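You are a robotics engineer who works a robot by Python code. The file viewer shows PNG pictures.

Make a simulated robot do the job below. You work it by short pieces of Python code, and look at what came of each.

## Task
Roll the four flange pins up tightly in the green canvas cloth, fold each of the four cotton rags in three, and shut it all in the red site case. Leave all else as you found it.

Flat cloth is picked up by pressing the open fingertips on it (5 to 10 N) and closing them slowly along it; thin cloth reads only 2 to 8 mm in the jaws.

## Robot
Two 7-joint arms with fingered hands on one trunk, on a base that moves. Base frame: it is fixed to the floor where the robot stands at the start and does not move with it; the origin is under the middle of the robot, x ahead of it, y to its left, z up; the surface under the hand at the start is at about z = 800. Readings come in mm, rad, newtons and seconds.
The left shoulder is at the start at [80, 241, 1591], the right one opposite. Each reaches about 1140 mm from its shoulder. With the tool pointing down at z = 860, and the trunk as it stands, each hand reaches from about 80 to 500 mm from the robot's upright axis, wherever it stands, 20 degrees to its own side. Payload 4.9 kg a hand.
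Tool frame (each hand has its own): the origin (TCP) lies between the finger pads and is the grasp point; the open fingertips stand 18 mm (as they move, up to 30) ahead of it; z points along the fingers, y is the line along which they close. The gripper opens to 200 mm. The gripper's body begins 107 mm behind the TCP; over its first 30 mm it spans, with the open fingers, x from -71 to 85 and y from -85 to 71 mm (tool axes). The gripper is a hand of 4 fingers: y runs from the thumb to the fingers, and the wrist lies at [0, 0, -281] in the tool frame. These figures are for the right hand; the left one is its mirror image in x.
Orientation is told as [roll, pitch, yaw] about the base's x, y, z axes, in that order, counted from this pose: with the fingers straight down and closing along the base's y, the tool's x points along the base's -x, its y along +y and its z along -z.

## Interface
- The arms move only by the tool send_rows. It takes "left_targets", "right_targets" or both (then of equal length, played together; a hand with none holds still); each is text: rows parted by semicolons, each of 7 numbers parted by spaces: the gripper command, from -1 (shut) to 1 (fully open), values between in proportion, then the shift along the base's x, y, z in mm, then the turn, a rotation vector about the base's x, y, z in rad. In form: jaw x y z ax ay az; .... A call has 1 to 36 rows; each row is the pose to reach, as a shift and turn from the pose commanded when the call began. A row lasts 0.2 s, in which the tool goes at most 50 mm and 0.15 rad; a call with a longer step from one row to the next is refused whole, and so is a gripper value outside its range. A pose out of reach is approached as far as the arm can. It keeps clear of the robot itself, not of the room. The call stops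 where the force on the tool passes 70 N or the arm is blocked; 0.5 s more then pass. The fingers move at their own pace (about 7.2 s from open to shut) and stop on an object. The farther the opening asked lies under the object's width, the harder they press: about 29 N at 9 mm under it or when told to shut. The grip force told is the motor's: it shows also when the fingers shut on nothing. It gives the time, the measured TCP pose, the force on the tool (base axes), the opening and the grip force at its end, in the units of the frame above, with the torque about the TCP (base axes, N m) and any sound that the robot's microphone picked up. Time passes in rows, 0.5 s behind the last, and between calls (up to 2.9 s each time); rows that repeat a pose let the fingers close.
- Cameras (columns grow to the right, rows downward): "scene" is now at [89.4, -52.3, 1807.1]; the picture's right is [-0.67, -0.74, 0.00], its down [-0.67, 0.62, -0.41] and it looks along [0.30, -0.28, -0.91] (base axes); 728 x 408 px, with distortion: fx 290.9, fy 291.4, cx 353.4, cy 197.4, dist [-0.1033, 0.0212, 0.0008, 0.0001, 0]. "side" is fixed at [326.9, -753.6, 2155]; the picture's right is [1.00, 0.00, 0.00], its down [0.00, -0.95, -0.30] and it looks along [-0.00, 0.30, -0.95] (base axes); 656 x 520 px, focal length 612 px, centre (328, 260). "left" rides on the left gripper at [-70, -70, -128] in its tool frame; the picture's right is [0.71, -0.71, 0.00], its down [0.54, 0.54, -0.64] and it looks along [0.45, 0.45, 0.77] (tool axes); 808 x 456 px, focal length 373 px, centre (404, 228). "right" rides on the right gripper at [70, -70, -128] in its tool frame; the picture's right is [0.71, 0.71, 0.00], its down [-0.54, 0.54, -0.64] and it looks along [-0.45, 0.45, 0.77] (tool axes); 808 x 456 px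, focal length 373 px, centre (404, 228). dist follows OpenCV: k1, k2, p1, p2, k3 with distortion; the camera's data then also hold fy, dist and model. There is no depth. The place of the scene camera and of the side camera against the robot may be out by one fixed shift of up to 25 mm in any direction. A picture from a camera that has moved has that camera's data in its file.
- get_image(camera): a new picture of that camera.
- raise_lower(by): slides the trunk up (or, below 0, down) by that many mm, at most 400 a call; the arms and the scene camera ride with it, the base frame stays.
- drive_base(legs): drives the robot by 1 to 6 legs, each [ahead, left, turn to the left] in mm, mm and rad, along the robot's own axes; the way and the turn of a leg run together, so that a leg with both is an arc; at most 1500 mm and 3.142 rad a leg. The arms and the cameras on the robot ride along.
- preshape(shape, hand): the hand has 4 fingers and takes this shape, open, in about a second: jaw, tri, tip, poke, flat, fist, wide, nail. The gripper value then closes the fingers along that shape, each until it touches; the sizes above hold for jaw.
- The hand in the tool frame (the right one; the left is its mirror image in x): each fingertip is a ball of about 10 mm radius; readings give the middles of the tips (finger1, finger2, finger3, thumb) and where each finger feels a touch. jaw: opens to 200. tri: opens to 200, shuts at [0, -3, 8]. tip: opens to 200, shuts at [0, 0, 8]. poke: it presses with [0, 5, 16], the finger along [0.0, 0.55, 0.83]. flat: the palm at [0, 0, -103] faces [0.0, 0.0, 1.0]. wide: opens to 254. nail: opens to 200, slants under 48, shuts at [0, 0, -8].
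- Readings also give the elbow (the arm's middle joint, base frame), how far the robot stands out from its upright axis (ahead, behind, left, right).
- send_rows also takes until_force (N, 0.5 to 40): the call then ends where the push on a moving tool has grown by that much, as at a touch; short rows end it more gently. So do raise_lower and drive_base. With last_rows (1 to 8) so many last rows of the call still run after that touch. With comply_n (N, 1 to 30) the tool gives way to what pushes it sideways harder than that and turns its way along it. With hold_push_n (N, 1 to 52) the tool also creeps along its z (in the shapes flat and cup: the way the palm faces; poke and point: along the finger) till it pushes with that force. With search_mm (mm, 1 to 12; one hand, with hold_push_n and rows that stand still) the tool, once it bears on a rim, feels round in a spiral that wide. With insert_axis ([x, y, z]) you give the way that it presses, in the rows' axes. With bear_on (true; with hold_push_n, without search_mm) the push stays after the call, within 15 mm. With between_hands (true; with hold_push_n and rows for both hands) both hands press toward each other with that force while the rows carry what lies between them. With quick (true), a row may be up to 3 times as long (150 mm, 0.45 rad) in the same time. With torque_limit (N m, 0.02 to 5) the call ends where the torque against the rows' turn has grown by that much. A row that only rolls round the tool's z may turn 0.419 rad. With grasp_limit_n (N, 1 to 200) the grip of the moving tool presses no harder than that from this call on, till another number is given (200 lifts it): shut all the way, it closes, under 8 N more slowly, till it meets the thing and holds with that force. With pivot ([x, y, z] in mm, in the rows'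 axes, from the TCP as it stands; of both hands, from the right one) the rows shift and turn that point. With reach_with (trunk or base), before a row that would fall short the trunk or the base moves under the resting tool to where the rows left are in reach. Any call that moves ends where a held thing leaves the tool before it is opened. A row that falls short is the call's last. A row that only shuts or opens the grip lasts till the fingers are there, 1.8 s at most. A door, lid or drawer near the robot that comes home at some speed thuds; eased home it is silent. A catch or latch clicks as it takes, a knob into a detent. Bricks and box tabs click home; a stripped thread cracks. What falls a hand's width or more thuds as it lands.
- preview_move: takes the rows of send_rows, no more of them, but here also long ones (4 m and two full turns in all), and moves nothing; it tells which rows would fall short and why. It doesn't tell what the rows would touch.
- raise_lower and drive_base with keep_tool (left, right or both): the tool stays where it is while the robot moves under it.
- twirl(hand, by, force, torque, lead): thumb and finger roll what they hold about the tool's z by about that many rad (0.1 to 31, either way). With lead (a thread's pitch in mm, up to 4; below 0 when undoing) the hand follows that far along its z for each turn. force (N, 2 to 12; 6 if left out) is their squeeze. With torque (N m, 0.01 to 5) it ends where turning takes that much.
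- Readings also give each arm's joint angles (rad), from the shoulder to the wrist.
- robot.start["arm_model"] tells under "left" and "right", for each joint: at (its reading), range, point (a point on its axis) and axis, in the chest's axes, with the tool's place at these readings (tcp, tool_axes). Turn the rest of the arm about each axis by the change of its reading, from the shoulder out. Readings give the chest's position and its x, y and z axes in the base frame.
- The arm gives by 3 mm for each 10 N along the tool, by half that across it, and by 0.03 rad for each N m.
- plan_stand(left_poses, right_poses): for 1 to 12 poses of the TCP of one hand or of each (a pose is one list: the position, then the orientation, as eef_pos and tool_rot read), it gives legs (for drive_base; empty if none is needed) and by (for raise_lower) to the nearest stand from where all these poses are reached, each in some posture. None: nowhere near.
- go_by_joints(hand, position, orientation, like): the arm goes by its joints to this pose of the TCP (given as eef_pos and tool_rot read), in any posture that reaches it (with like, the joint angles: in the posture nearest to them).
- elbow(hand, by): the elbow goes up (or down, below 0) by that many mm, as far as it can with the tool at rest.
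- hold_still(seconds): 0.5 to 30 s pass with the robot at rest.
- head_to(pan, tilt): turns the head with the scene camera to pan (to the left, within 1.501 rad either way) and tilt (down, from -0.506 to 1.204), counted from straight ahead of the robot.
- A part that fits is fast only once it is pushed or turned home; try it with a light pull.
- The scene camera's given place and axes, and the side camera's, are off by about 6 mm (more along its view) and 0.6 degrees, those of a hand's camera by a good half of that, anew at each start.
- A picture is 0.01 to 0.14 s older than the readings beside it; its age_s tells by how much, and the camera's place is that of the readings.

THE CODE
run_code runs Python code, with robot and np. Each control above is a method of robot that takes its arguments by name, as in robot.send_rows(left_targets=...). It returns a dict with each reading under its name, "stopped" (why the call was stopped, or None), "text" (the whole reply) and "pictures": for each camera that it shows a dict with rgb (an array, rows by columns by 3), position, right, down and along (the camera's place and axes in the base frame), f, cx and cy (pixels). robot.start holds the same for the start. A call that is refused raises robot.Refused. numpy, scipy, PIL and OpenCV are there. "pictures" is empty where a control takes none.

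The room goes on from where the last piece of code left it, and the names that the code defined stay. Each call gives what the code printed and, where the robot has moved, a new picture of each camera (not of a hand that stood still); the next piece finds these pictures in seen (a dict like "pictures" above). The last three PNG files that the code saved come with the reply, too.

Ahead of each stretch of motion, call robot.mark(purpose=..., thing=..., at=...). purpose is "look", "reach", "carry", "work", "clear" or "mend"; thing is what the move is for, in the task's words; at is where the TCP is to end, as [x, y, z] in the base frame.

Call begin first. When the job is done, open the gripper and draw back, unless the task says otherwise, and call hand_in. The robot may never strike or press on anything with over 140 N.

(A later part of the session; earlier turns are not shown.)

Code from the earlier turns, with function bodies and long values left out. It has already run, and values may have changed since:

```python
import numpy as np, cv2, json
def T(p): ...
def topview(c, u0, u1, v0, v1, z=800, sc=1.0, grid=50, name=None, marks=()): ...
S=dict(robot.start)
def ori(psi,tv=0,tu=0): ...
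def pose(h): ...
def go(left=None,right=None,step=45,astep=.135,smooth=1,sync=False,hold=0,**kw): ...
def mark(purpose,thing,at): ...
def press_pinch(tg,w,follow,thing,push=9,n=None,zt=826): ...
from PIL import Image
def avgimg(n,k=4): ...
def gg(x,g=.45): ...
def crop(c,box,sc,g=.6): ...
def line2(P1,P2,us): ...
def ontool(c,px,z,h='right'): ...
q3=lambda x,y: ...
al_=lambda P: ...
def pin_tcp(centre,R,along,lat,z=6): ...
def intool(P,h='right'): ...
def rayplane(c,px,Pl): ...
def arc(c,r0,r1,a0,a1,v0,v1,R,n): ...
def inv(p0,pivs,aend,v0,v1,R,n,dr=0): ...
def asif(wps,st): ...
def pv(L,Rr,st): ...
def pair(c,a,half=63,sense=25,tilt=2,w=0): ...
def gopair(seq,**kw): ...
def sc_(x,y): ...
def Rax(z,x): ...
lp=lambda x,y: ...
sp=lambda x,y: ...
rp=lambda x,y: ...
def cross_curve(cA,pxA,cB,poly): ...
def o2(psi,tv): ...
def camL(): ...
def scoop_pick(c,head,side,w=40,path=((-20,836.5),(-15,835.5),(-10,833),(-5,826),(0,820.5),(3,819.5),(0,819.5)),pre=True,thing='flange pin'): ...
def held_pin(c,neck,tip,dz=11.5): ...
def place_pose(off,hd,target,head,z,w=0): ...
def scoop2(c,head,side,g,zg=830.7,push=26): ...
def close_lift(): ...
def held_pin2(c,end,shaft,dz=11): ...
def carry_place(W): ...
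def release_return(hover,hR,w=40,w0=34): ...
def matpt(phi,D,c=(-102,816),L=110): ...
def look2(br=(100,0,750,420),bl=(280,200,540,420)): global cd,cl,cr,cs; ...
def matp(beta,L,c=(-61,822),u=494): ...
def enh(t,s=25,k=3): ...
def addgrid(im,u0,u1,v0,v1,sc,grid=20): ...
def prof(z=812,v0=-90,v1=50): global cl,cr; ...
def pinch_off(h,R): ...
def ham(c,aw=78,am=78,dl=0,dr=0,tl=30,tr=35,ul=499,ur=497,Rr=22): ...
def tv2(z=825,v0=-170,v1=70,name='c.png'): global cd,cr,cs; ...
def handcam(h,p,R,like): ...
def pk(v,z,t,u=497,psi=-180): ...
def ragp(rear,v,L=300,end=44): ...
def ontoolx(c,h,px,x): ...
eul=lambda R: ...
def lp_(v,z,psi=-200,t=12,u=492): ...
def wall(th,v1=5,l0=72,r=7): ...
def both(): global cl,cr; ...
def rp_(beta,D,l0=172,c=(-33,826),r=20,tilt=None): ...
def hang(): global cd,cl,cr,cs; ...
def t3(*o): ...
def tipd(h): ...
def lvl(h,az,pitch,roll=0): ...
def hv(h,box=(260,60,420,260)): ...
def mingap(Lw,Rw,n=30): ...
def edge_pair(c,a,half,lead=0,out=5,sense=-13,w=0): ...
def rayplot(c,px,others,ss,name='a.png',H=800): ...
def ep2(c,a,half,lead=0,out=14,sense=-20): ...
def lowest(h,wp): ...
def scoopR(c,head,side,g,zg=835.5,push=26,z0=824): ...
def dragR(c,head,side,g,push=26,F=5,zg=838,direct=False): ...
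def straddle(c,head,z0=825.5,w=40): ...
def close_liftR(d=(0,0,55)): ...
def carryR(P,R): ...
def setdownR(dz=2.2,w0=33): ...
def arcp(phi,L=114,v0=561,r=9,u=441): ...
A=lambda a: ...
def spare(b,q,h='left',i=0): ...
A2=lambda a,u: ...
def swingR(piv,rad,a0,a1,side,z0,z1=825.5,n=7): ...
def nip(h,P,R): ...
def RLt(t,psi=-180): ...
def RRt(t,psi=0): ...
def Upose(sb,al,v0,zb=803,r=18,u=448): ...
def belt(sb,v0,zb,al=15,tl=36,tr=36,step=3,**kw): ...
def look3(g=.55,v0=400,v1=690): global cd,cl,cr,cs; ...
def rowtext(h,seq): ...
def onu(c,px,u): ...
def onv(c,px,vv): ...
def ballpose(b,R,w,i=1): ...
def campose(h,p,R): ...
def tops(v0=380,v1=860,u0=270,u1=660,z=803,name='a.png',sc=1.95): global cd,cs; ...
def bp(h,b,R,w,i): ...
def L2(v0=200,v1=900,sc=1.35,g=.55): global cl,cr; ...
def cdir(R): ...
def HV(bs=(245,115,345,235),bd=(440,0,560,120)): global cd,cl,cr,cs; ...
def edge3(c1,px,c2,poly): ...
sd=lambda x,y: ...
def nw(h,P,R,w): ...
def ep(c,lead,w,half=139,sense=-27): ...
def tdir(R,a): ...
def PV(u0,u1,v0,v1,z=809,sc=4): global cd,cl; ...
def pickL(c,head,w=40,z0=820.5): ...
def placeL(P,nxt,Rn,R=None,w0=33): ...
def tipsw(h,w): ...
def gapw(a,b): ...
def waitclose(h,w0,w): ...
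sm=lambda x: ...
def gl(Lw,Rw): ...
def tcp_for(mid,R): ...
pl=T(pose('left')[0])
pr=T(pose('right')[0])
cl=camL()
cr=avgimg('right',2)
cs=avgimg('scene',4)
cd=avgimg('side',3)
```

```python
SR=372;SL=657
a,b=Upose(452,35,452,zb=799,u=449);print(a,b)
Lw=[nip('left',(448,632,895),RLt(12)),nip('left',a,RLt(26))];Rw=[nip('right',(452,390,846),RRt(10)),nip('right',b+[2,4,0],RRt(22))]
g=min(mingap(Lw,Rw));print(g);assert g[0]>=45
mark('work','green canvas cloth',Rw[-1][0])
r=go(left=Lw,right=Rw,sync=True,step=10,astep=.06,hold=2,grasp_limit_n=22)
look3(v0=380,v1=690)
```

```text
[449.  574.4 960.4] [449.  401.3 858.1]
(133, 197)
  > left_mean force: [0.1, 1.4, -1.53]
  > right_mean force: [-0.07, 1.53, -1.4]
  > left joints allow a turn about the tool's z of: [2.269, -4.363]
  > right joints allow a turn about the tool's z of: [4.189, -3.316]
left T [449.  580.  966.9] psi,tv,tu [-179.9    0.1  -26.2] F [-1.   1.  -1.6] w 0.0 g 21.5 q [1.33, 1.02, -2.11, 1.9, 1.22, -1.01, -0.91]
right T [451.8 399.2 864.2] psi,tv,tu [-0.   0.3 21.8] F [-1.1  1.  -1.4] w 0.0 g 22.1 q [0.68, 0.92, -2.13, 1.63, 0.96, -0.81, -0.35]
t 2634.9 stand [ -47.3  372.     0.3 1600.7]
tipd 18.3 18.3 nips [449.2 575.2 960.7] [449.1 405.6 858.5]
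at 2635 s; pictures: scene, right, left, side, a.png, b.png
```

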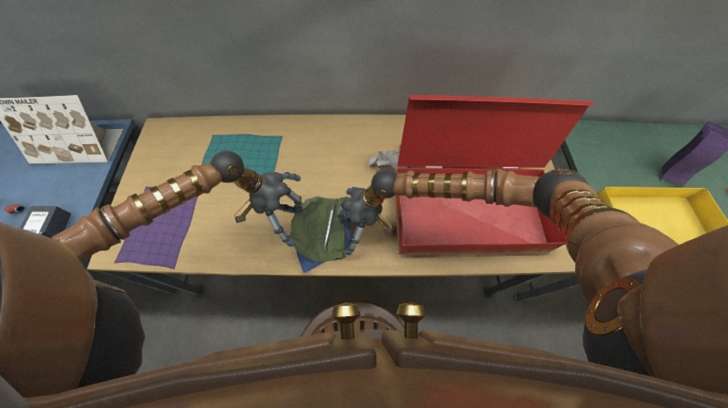

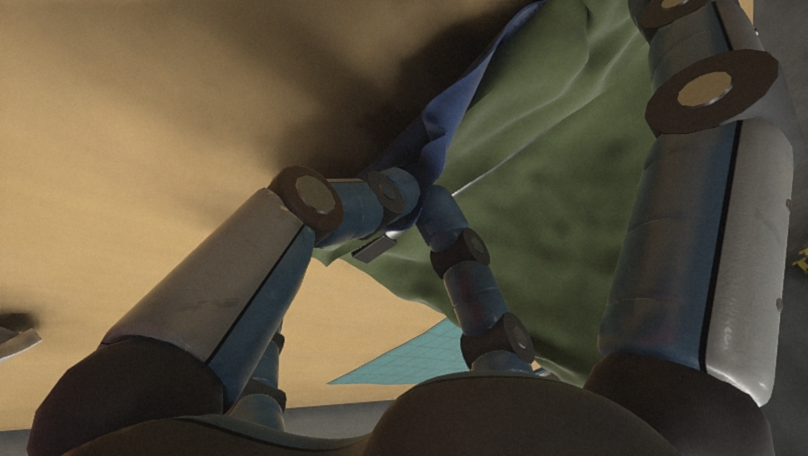

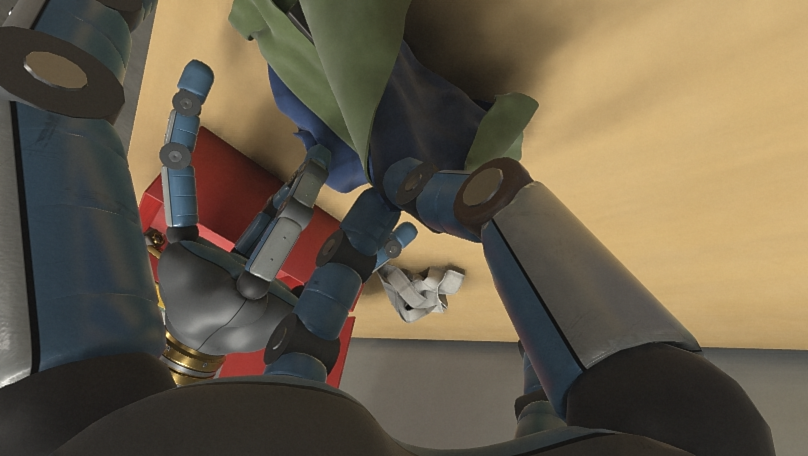

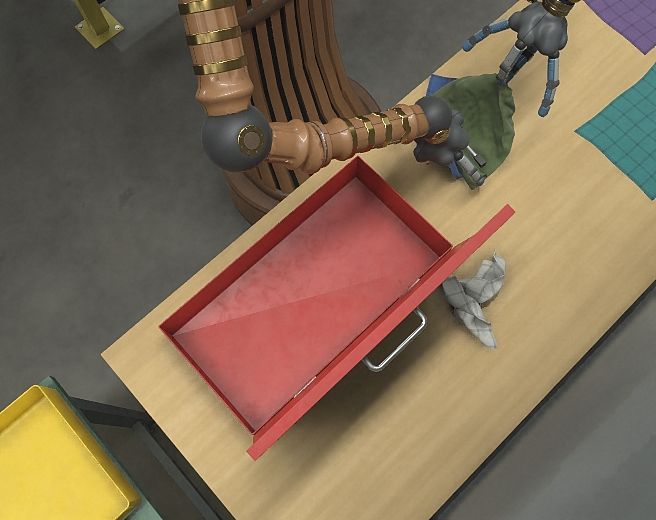

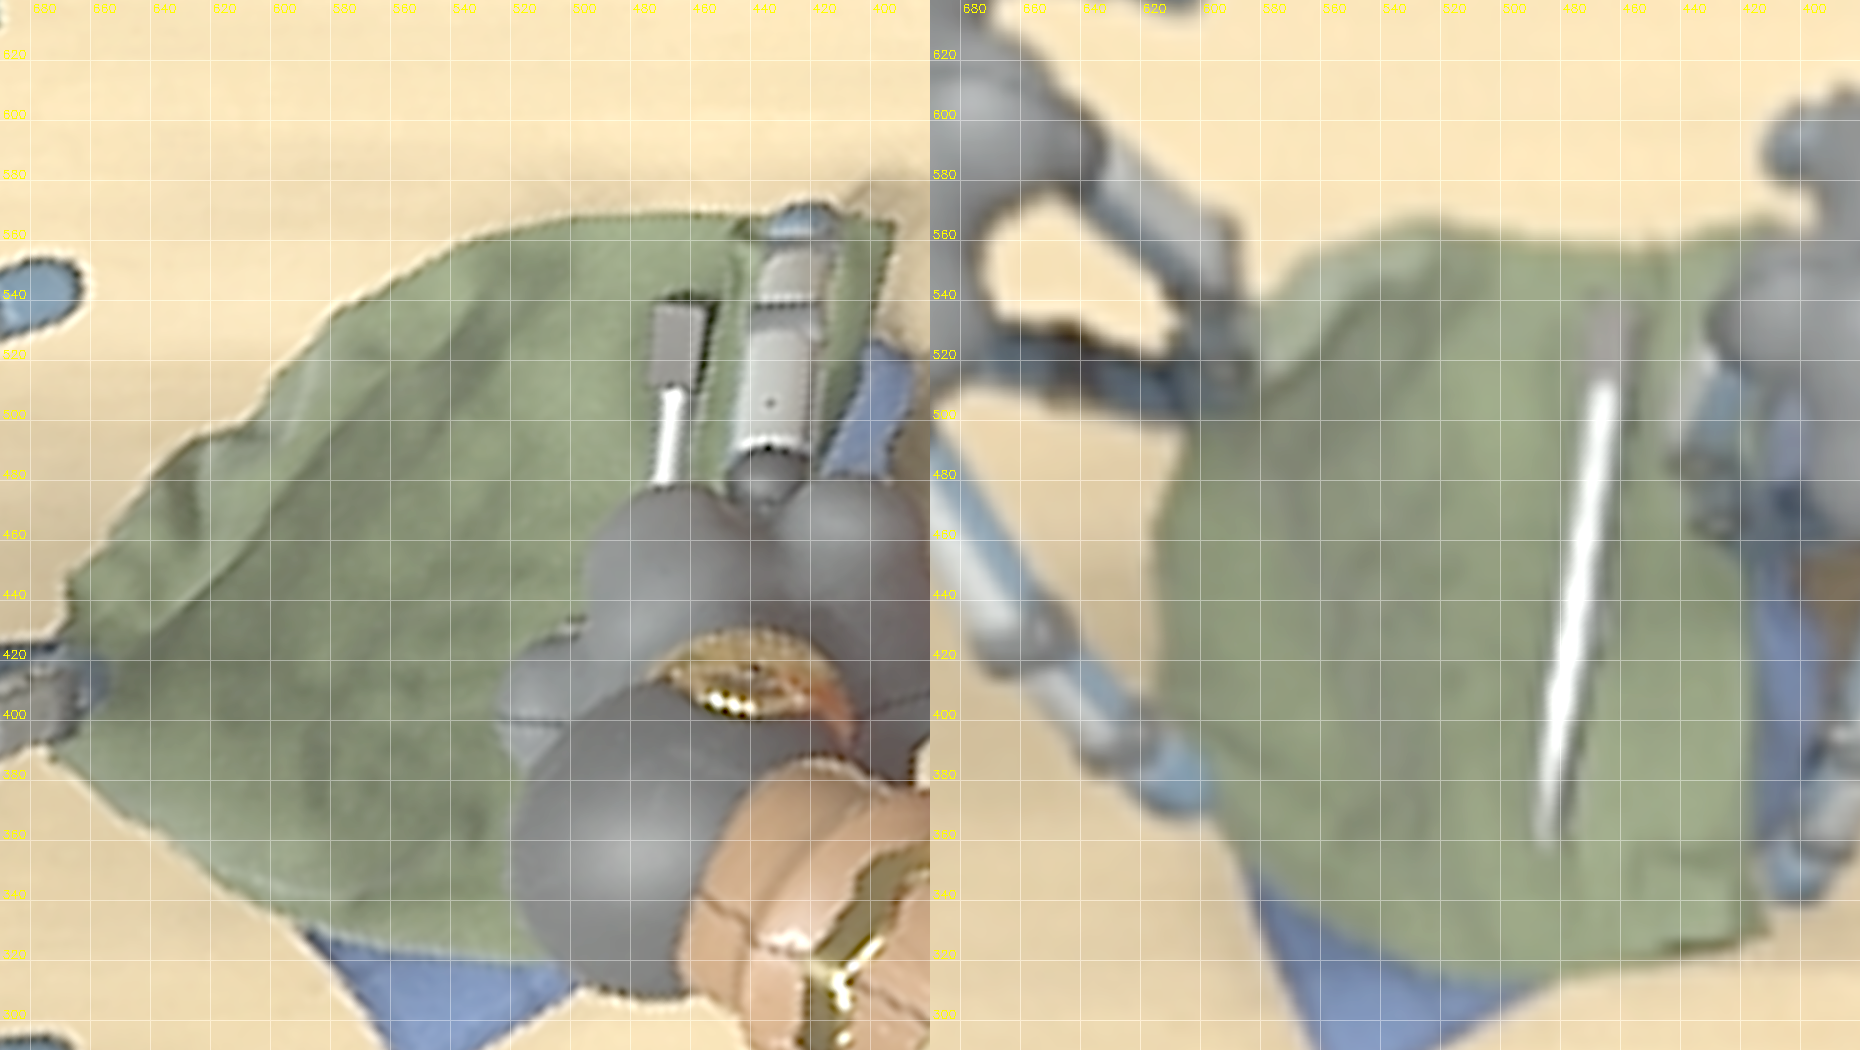

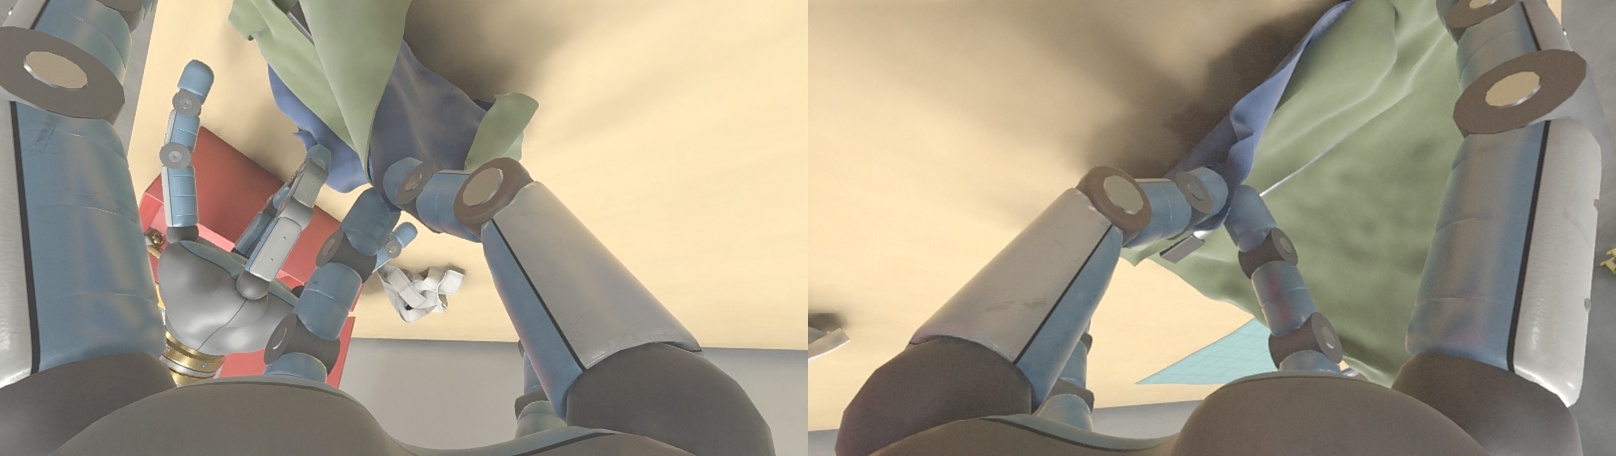

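```python
Lw=[nip('left',(449,560,970),RLt(32)),nip('left',(449,545,982),RLt(35))];Rw=[nip('right',(450,420,857),RRt(30)),nip('right',(450,436,853),RRt(35))]
g=min(mingap(Lw,Rw));print(g);assert g[0]>=45
mark('work','green canvas cloth',Rw[-1][0])
r=go(left=Lw,right=Rw,sync=True,step=5,astep=.05,hold=2)
look3(v0=380,v1=690)
```

```text
(110, 168)
  > left_mean force: [-1.75, 1.42, -1.17]
  > right_mean force: [-0.82, -1.39, -0.94]
  > left joints allow a turn about the tool's z of: [1.92, -4.363]
  > right joints allow a turn about the tool's z of: [4.189, -4.363]
left T [448.7 550.  987.7] psi,tv,tu [-179.9    0.1  -35.1] F [-2.4 -0.1 -1.4] w 0.0 g 21.9 q [1.37, 0.98, -2.09, 1.89, 1.36, -0.97, -1.03]
right T [452.5 428.4 856.8] psi,tv,tu [ 0.3 -0.1 35.3] F [ 0.3 -1.9 -0.7] w 0.0 g 22.3 q [0.75, 0.86, -2.15, 1.55, 1.15, -0.57, -0.61]
t 2637.6 stand [ -47.3  372.     0.3 1600.7]
tipd 18.3 18.3 nips [448.9 544.3 982.3] [449.9 436.  852.7]
at 2638 s; pictures: scene, right, left, side, a.png, b.png
```

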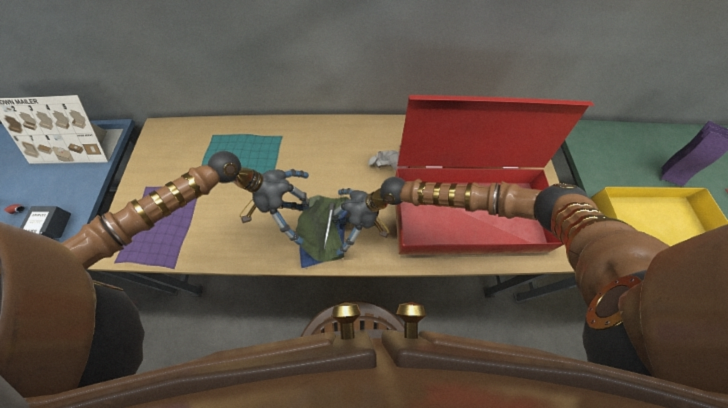

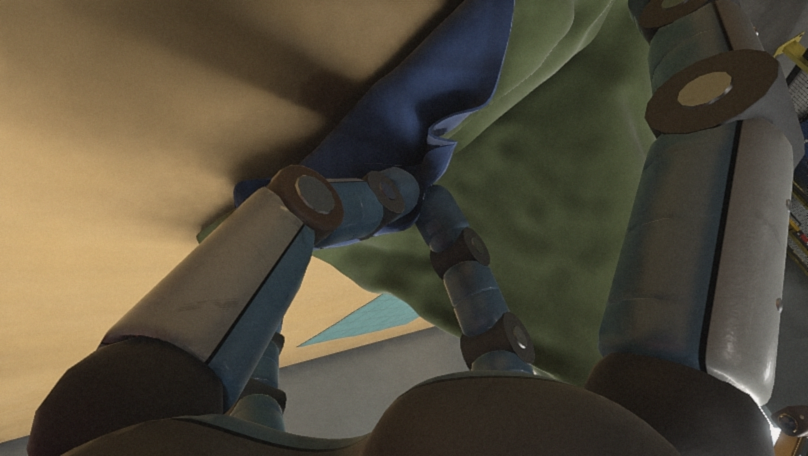

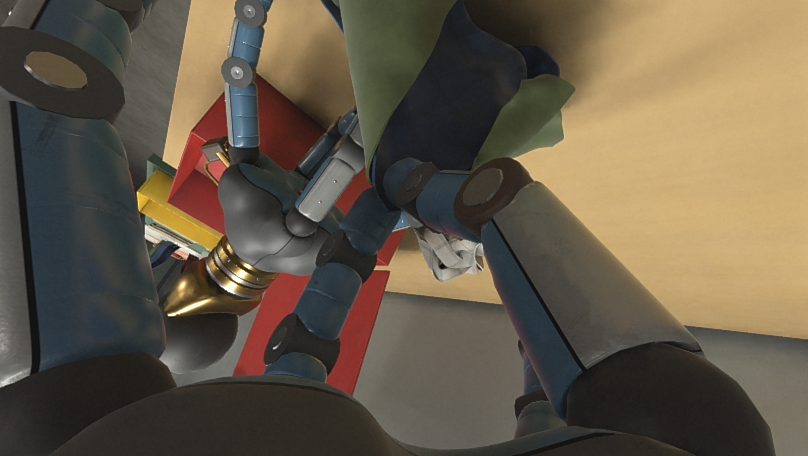

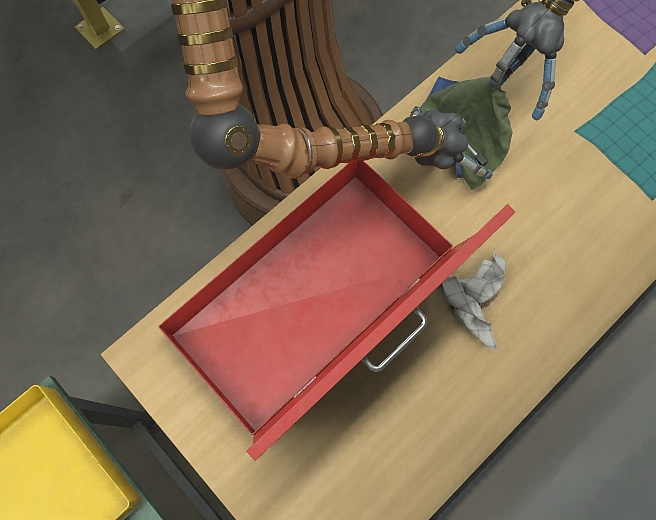

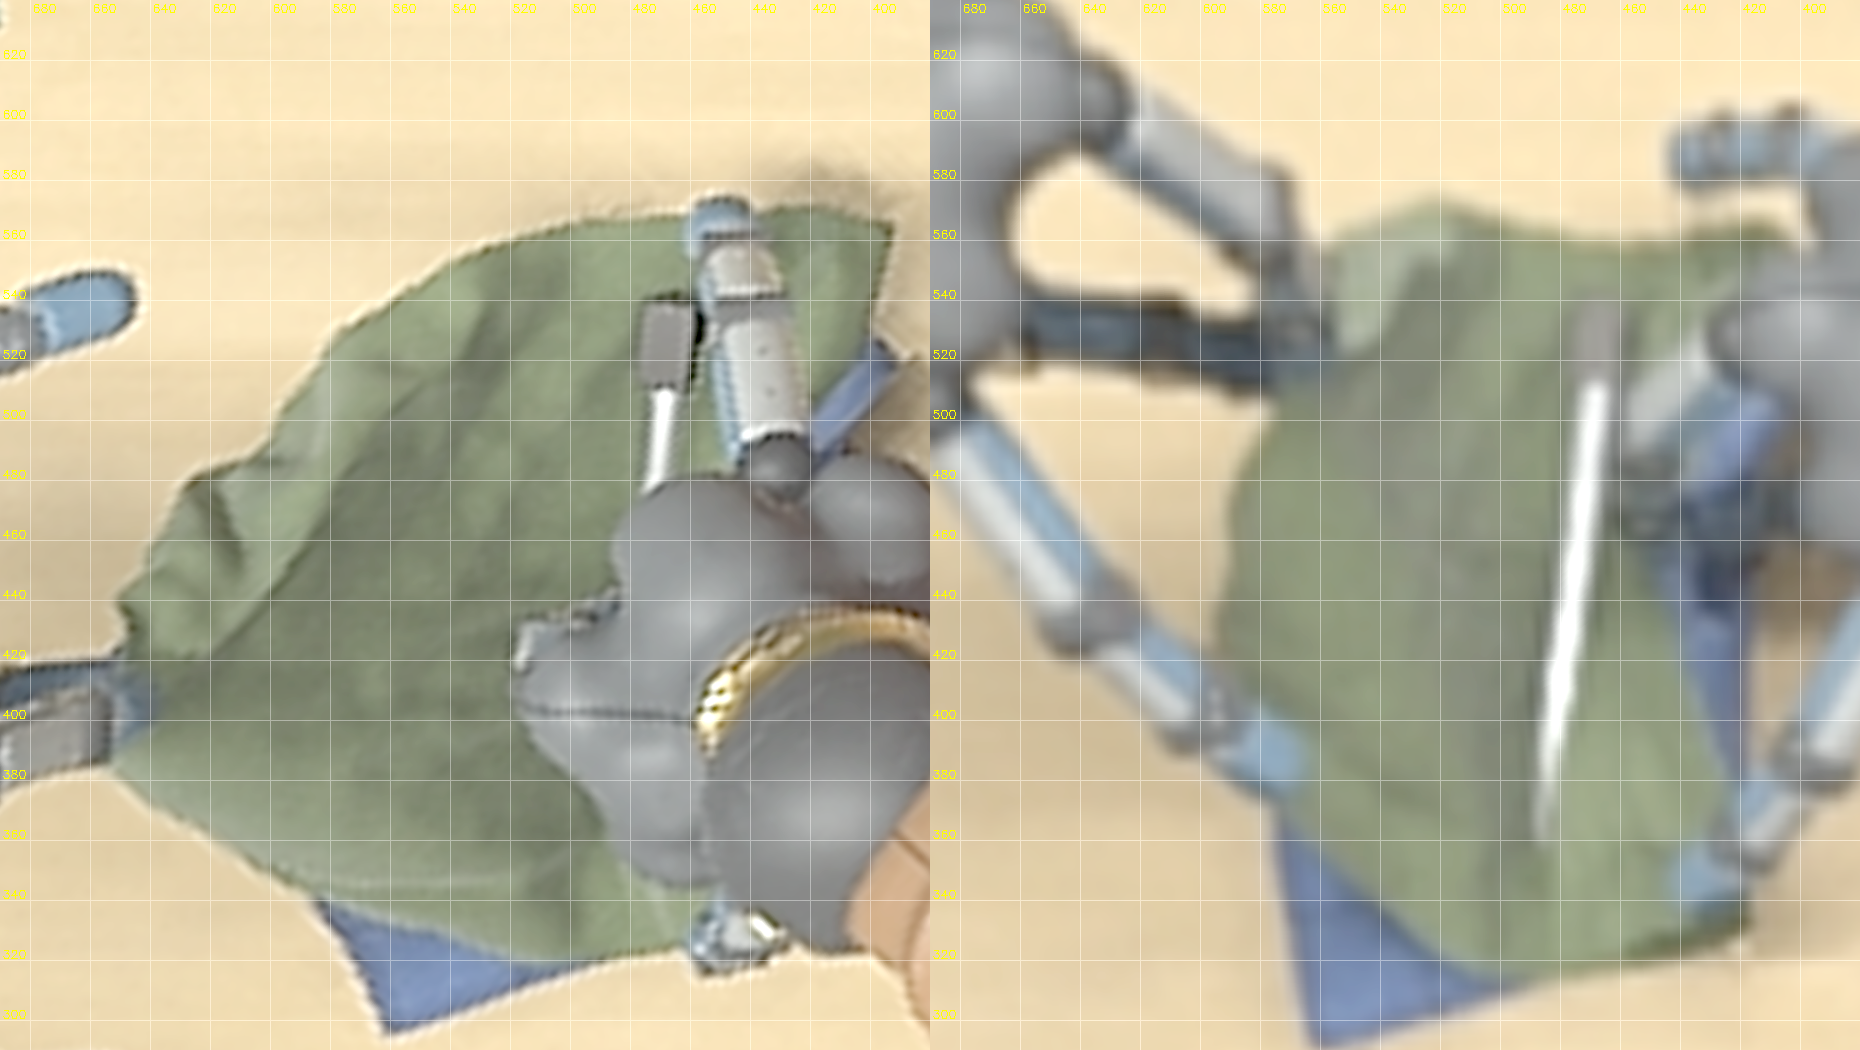

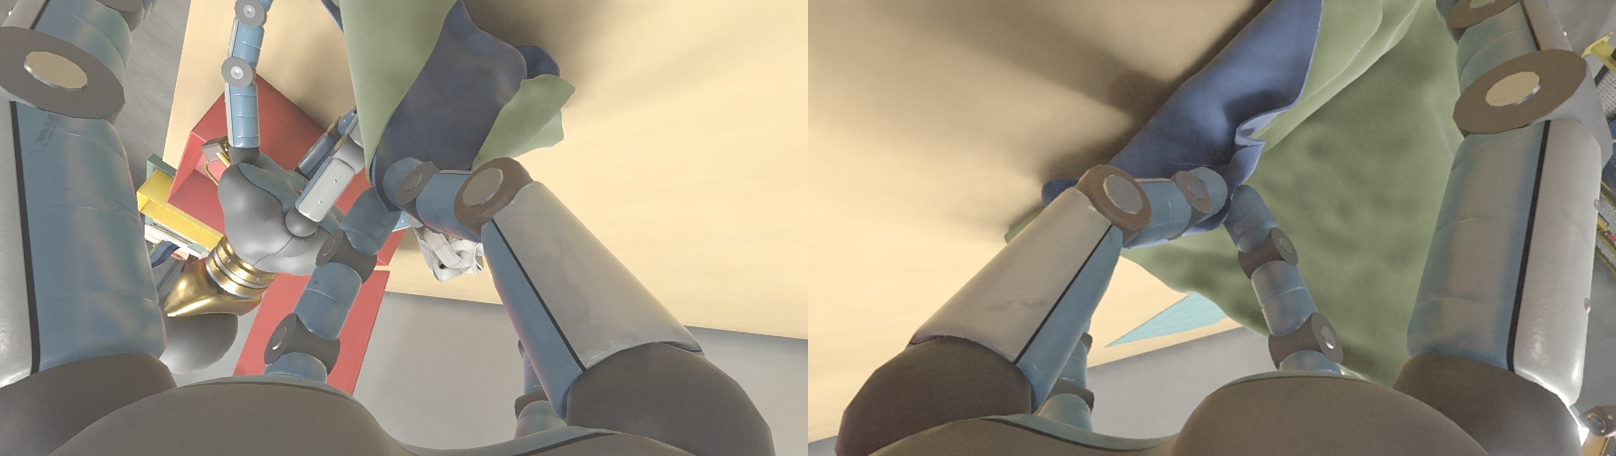

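```python
def mv(a,b,tl=36,tr=36,step=3,hold=3,look=False,**kw):
    Lw=[nip('left',a,RLt(tl))];Rw=[nip('right',b,RRt(tr))]
    g=min(mingap(Lw,Rw));assert g[0]>=45,g
    r=go(left=Lw,right=Rw,sync=True,step=step,astep=.05,hold=hold,quiet=True,**kw)
    f=lambda h:T(np.array(S.get(h+'_mean_force',S[h+'_force']) if S.get(h+'_mean_force') is not None else S[h+'_force'])).round(1)
    print('gap',g,'FL',f('left'),'FR',f('right'),'tipd',tipd('left'),tipd('right'))
    if look:look3(v0=380,v1=690)
print([k for k in S if 'force' in k])
mark('work','green canvas cloth',(450,430,868))
mv((449,528,1000),(450,430,866),look=True)
```

```text
['left_force', 'left_grasp_force', 'right_force', 'right_grasp_force', 'left_mean force', 'right_mean force']
gap (105, 166) FL [ 0.  -0.7 -3.9] FR [-0.8 -0.7 -1.5] tipd 18.3 18.3
tipd 18.3 18.3 nips [449.3 528.2 999.7] [450.3 430.  866. ]
at 2641 s; pictures: scene, right, left, side, a.png, b.png
```

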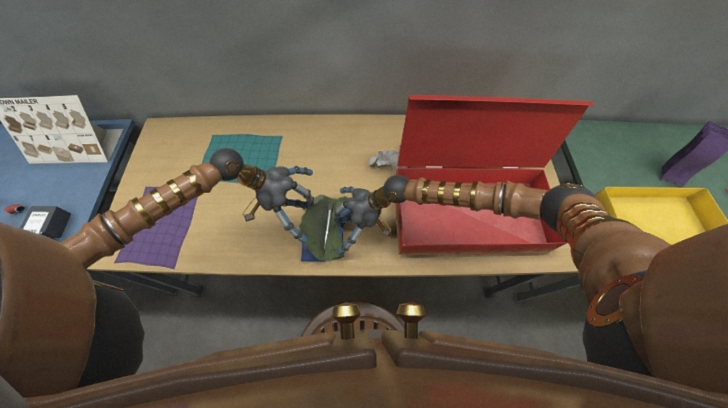

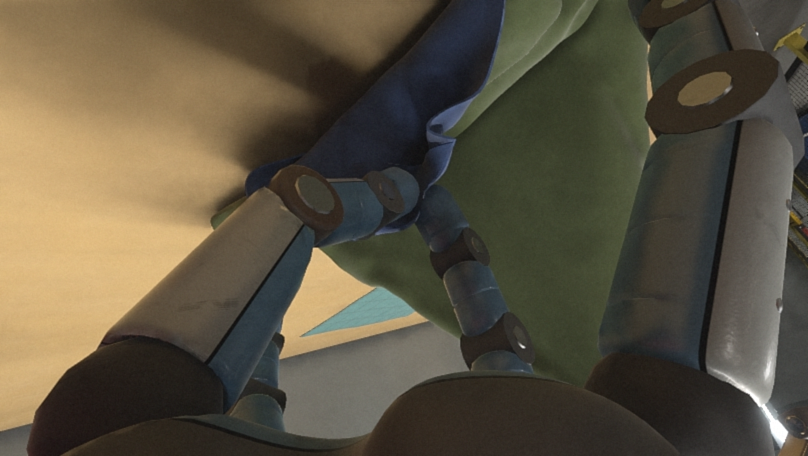

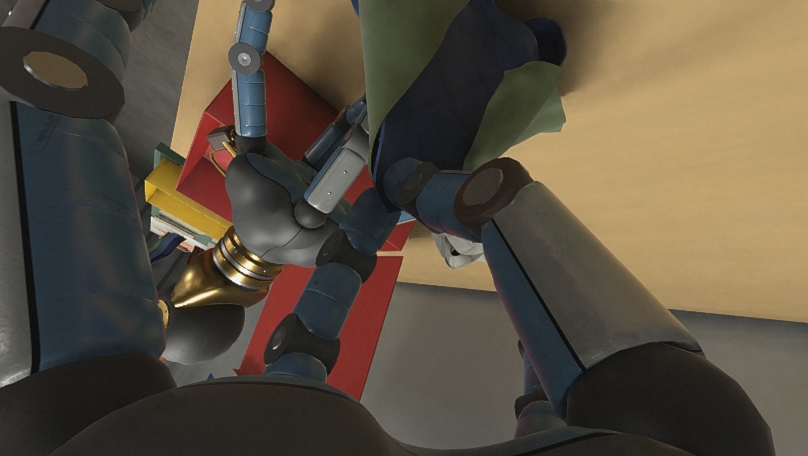

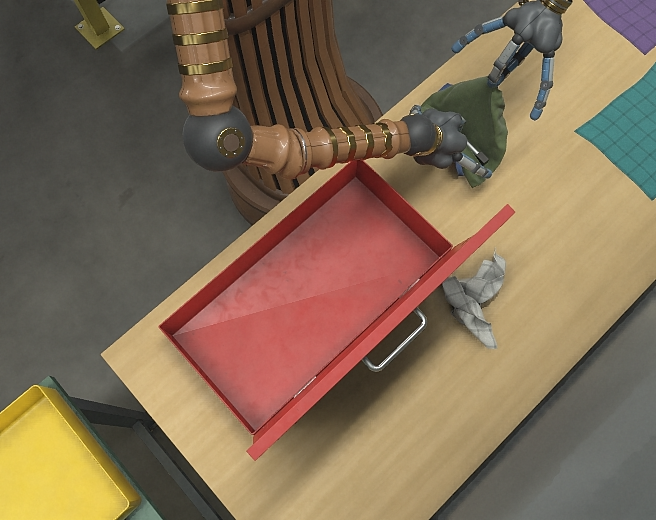

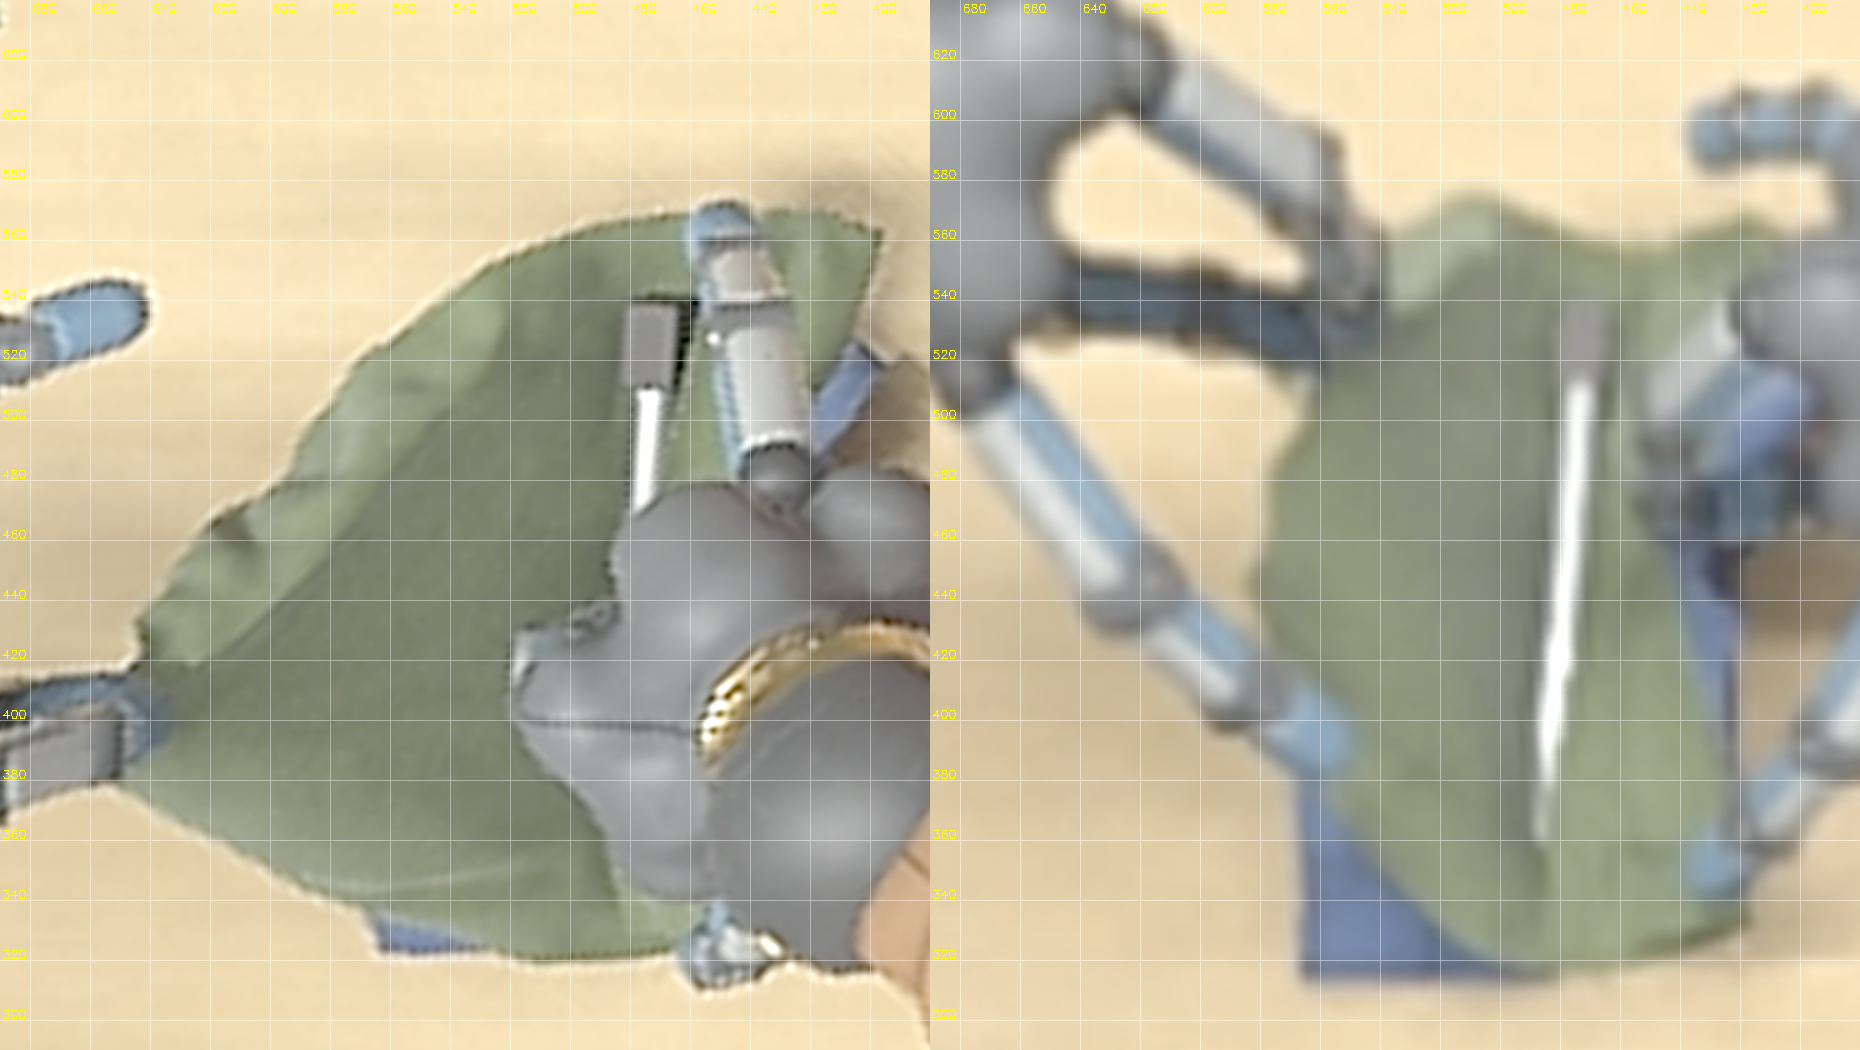

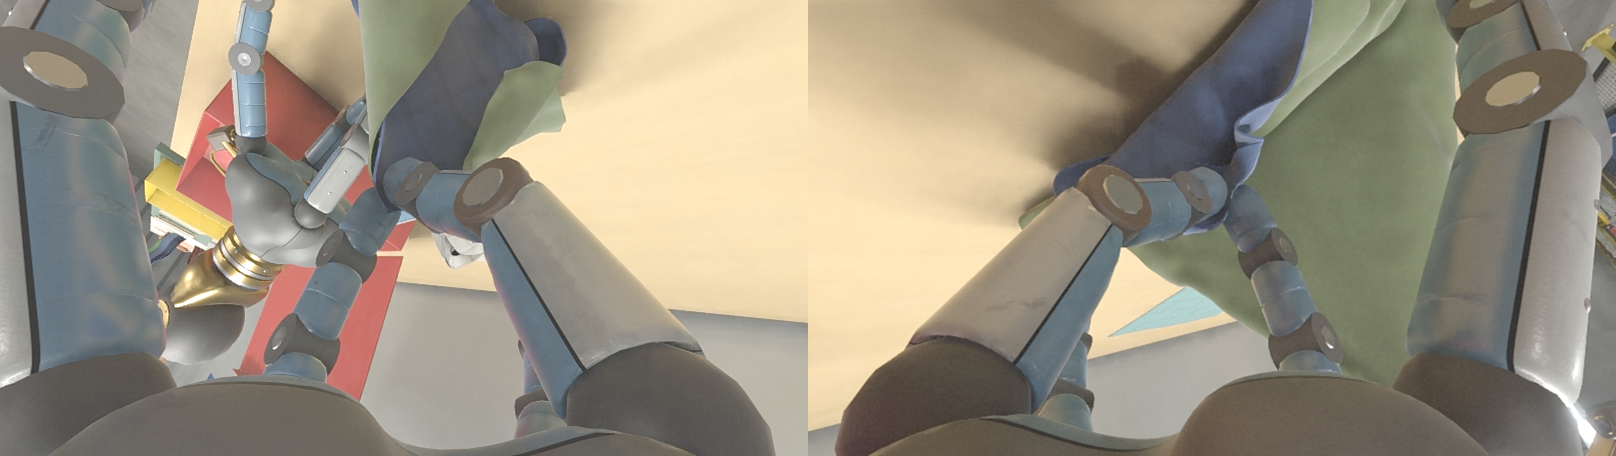

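```python
def mv(a,b,tl=36,tr=36,step=3,hold=3,look=False,**kw):
    Lw=[nip('left',a,RLt(tl))];Rw=[nip('right',b,RRt(tr))]
    g=min(mingap(Lw,Rw));assert g[0]>=45,g
    r=go(left=Lw,right=Rw,sync=True,step=step,astep=.05,hold=hold,quiet=True,**kw)
    f=lambda h:T(np.array(S[h+'_mean force'])).round(1)
    print('gap',g,'FL',f('left'),'FR',f('right'),'tipd',tipd('left'),tipd('right'))
    if look:look3(v0=380,v1=690)
mark('work','green canvas cloth',(450,430,884))
mv((449,522,1008),(450,431,884),look=True)
```

```text
gap (94, 153) FL [-1.4 -0.3 -5.1] FR [-0.2  0.7 -4.1] tipd 18.3 18.3
tipd 18.3 18.3 nips [ 448.7  521.4 1007.1] [449.9 431.  883.3]
at 2643 s; pictures: scene, right, left, side, a.png, b.png
```

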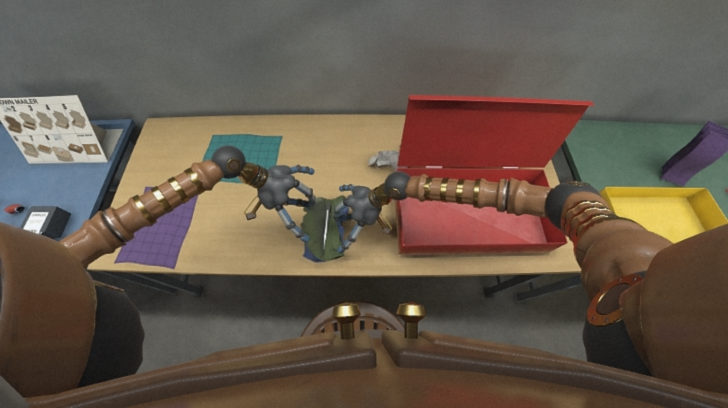

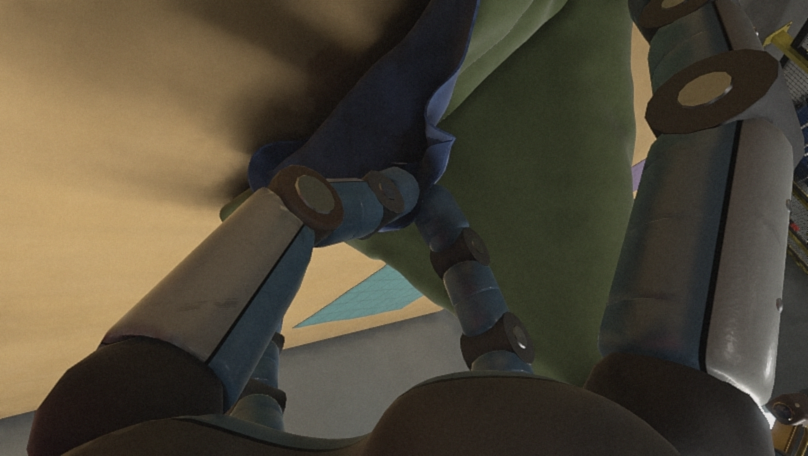

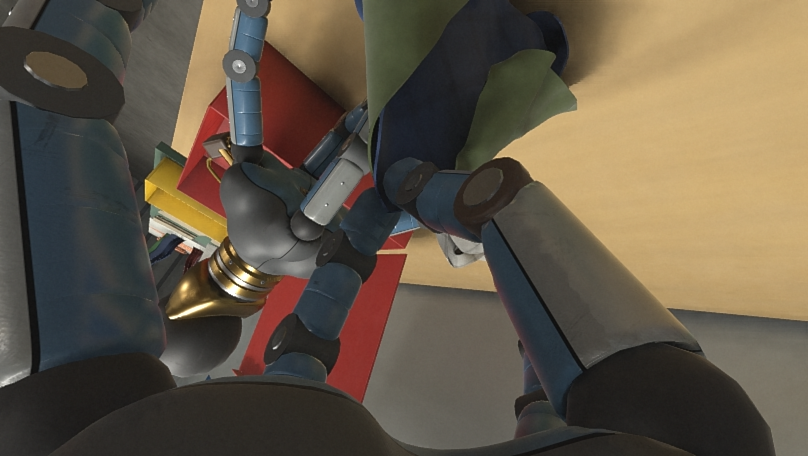

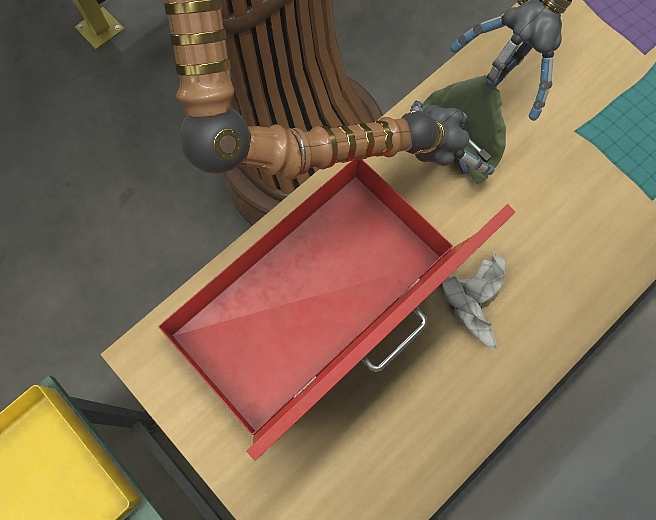

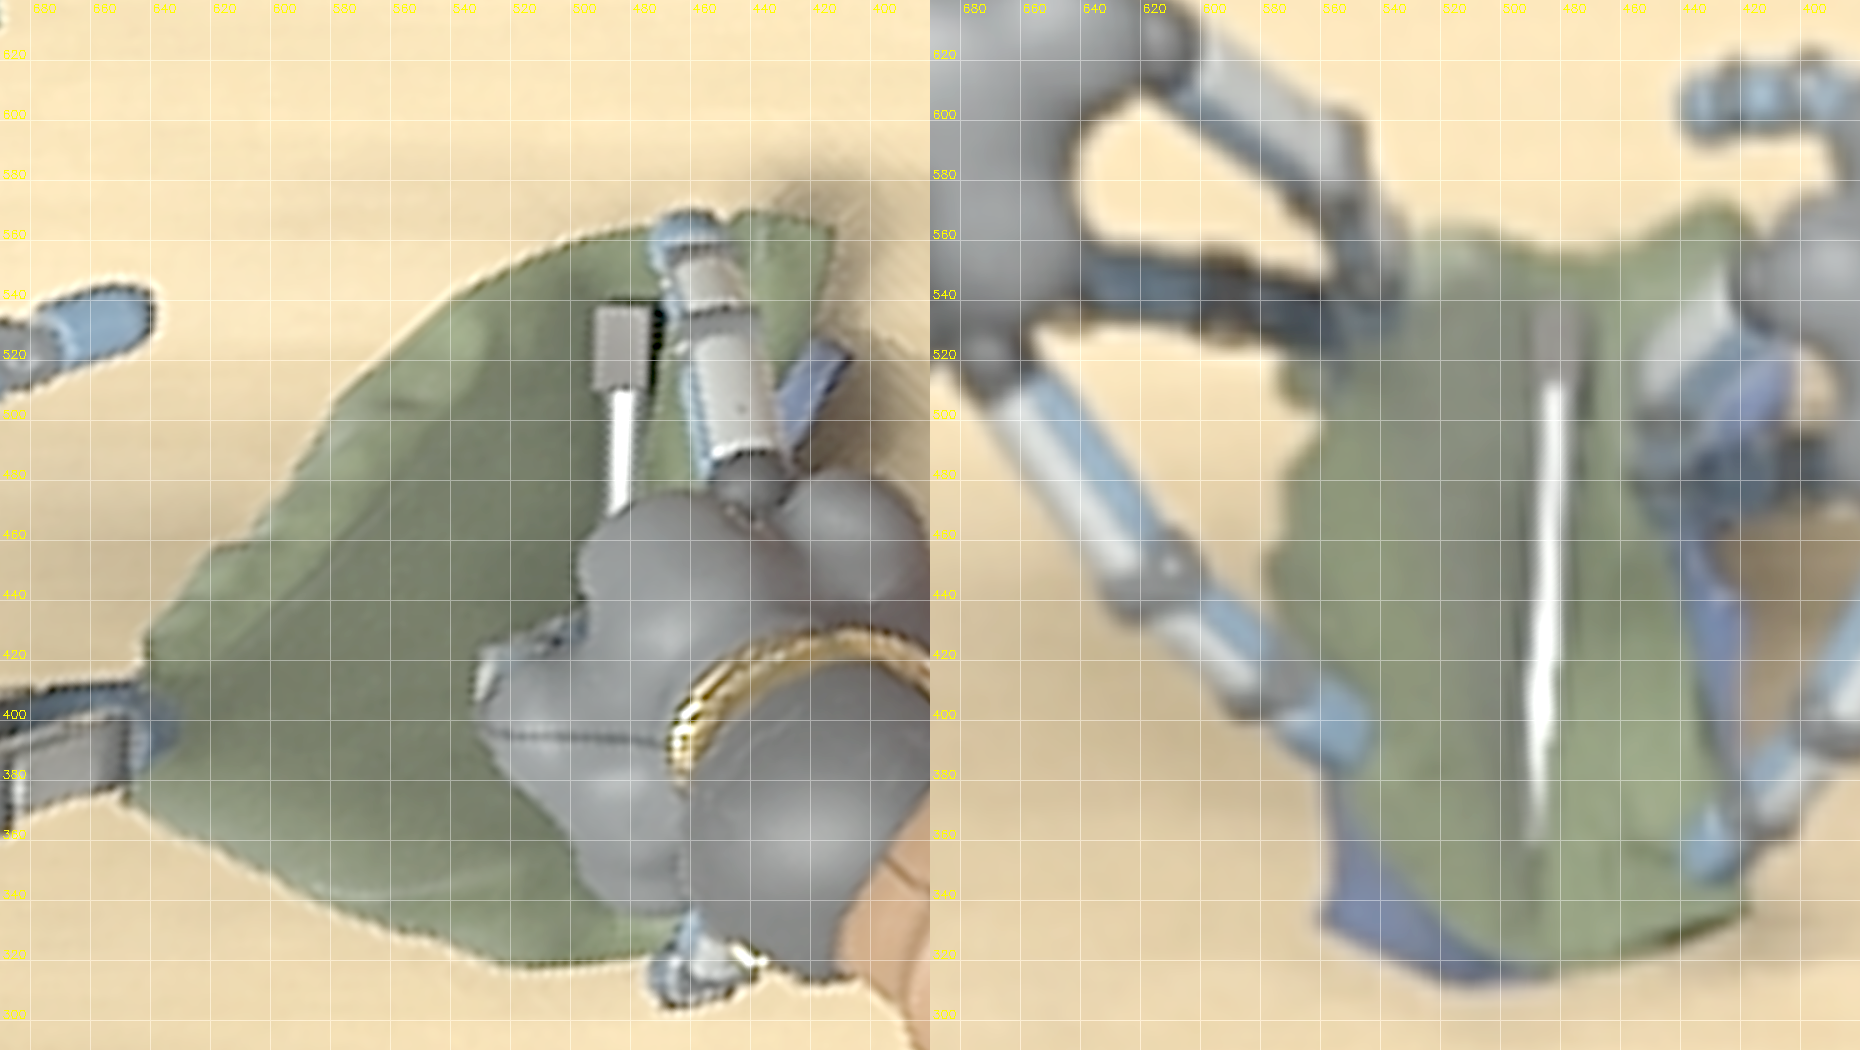

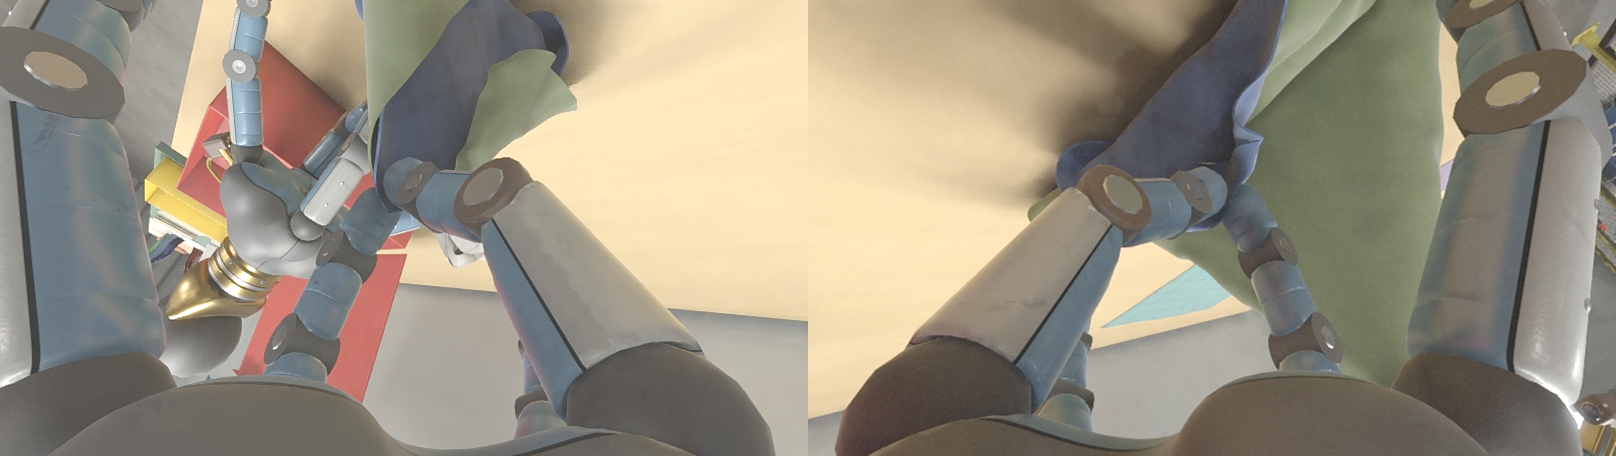

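```python
mark('work','green canvas cloth',(450,428,914))
mv((449,516,986),(450,429,914),look=True)
```

```text
gap (71, 112) FL [-1.4 -0.  -2.6] FR [-1.4  0.4 -4.4] tipd 18.3 18.4
tipd 18.3 18.4 nips [449.  516.4 986.9] [450.2 429.8 914.2]
at 2647 s; pictures: scene, right, left, side, a.png, b.png
```

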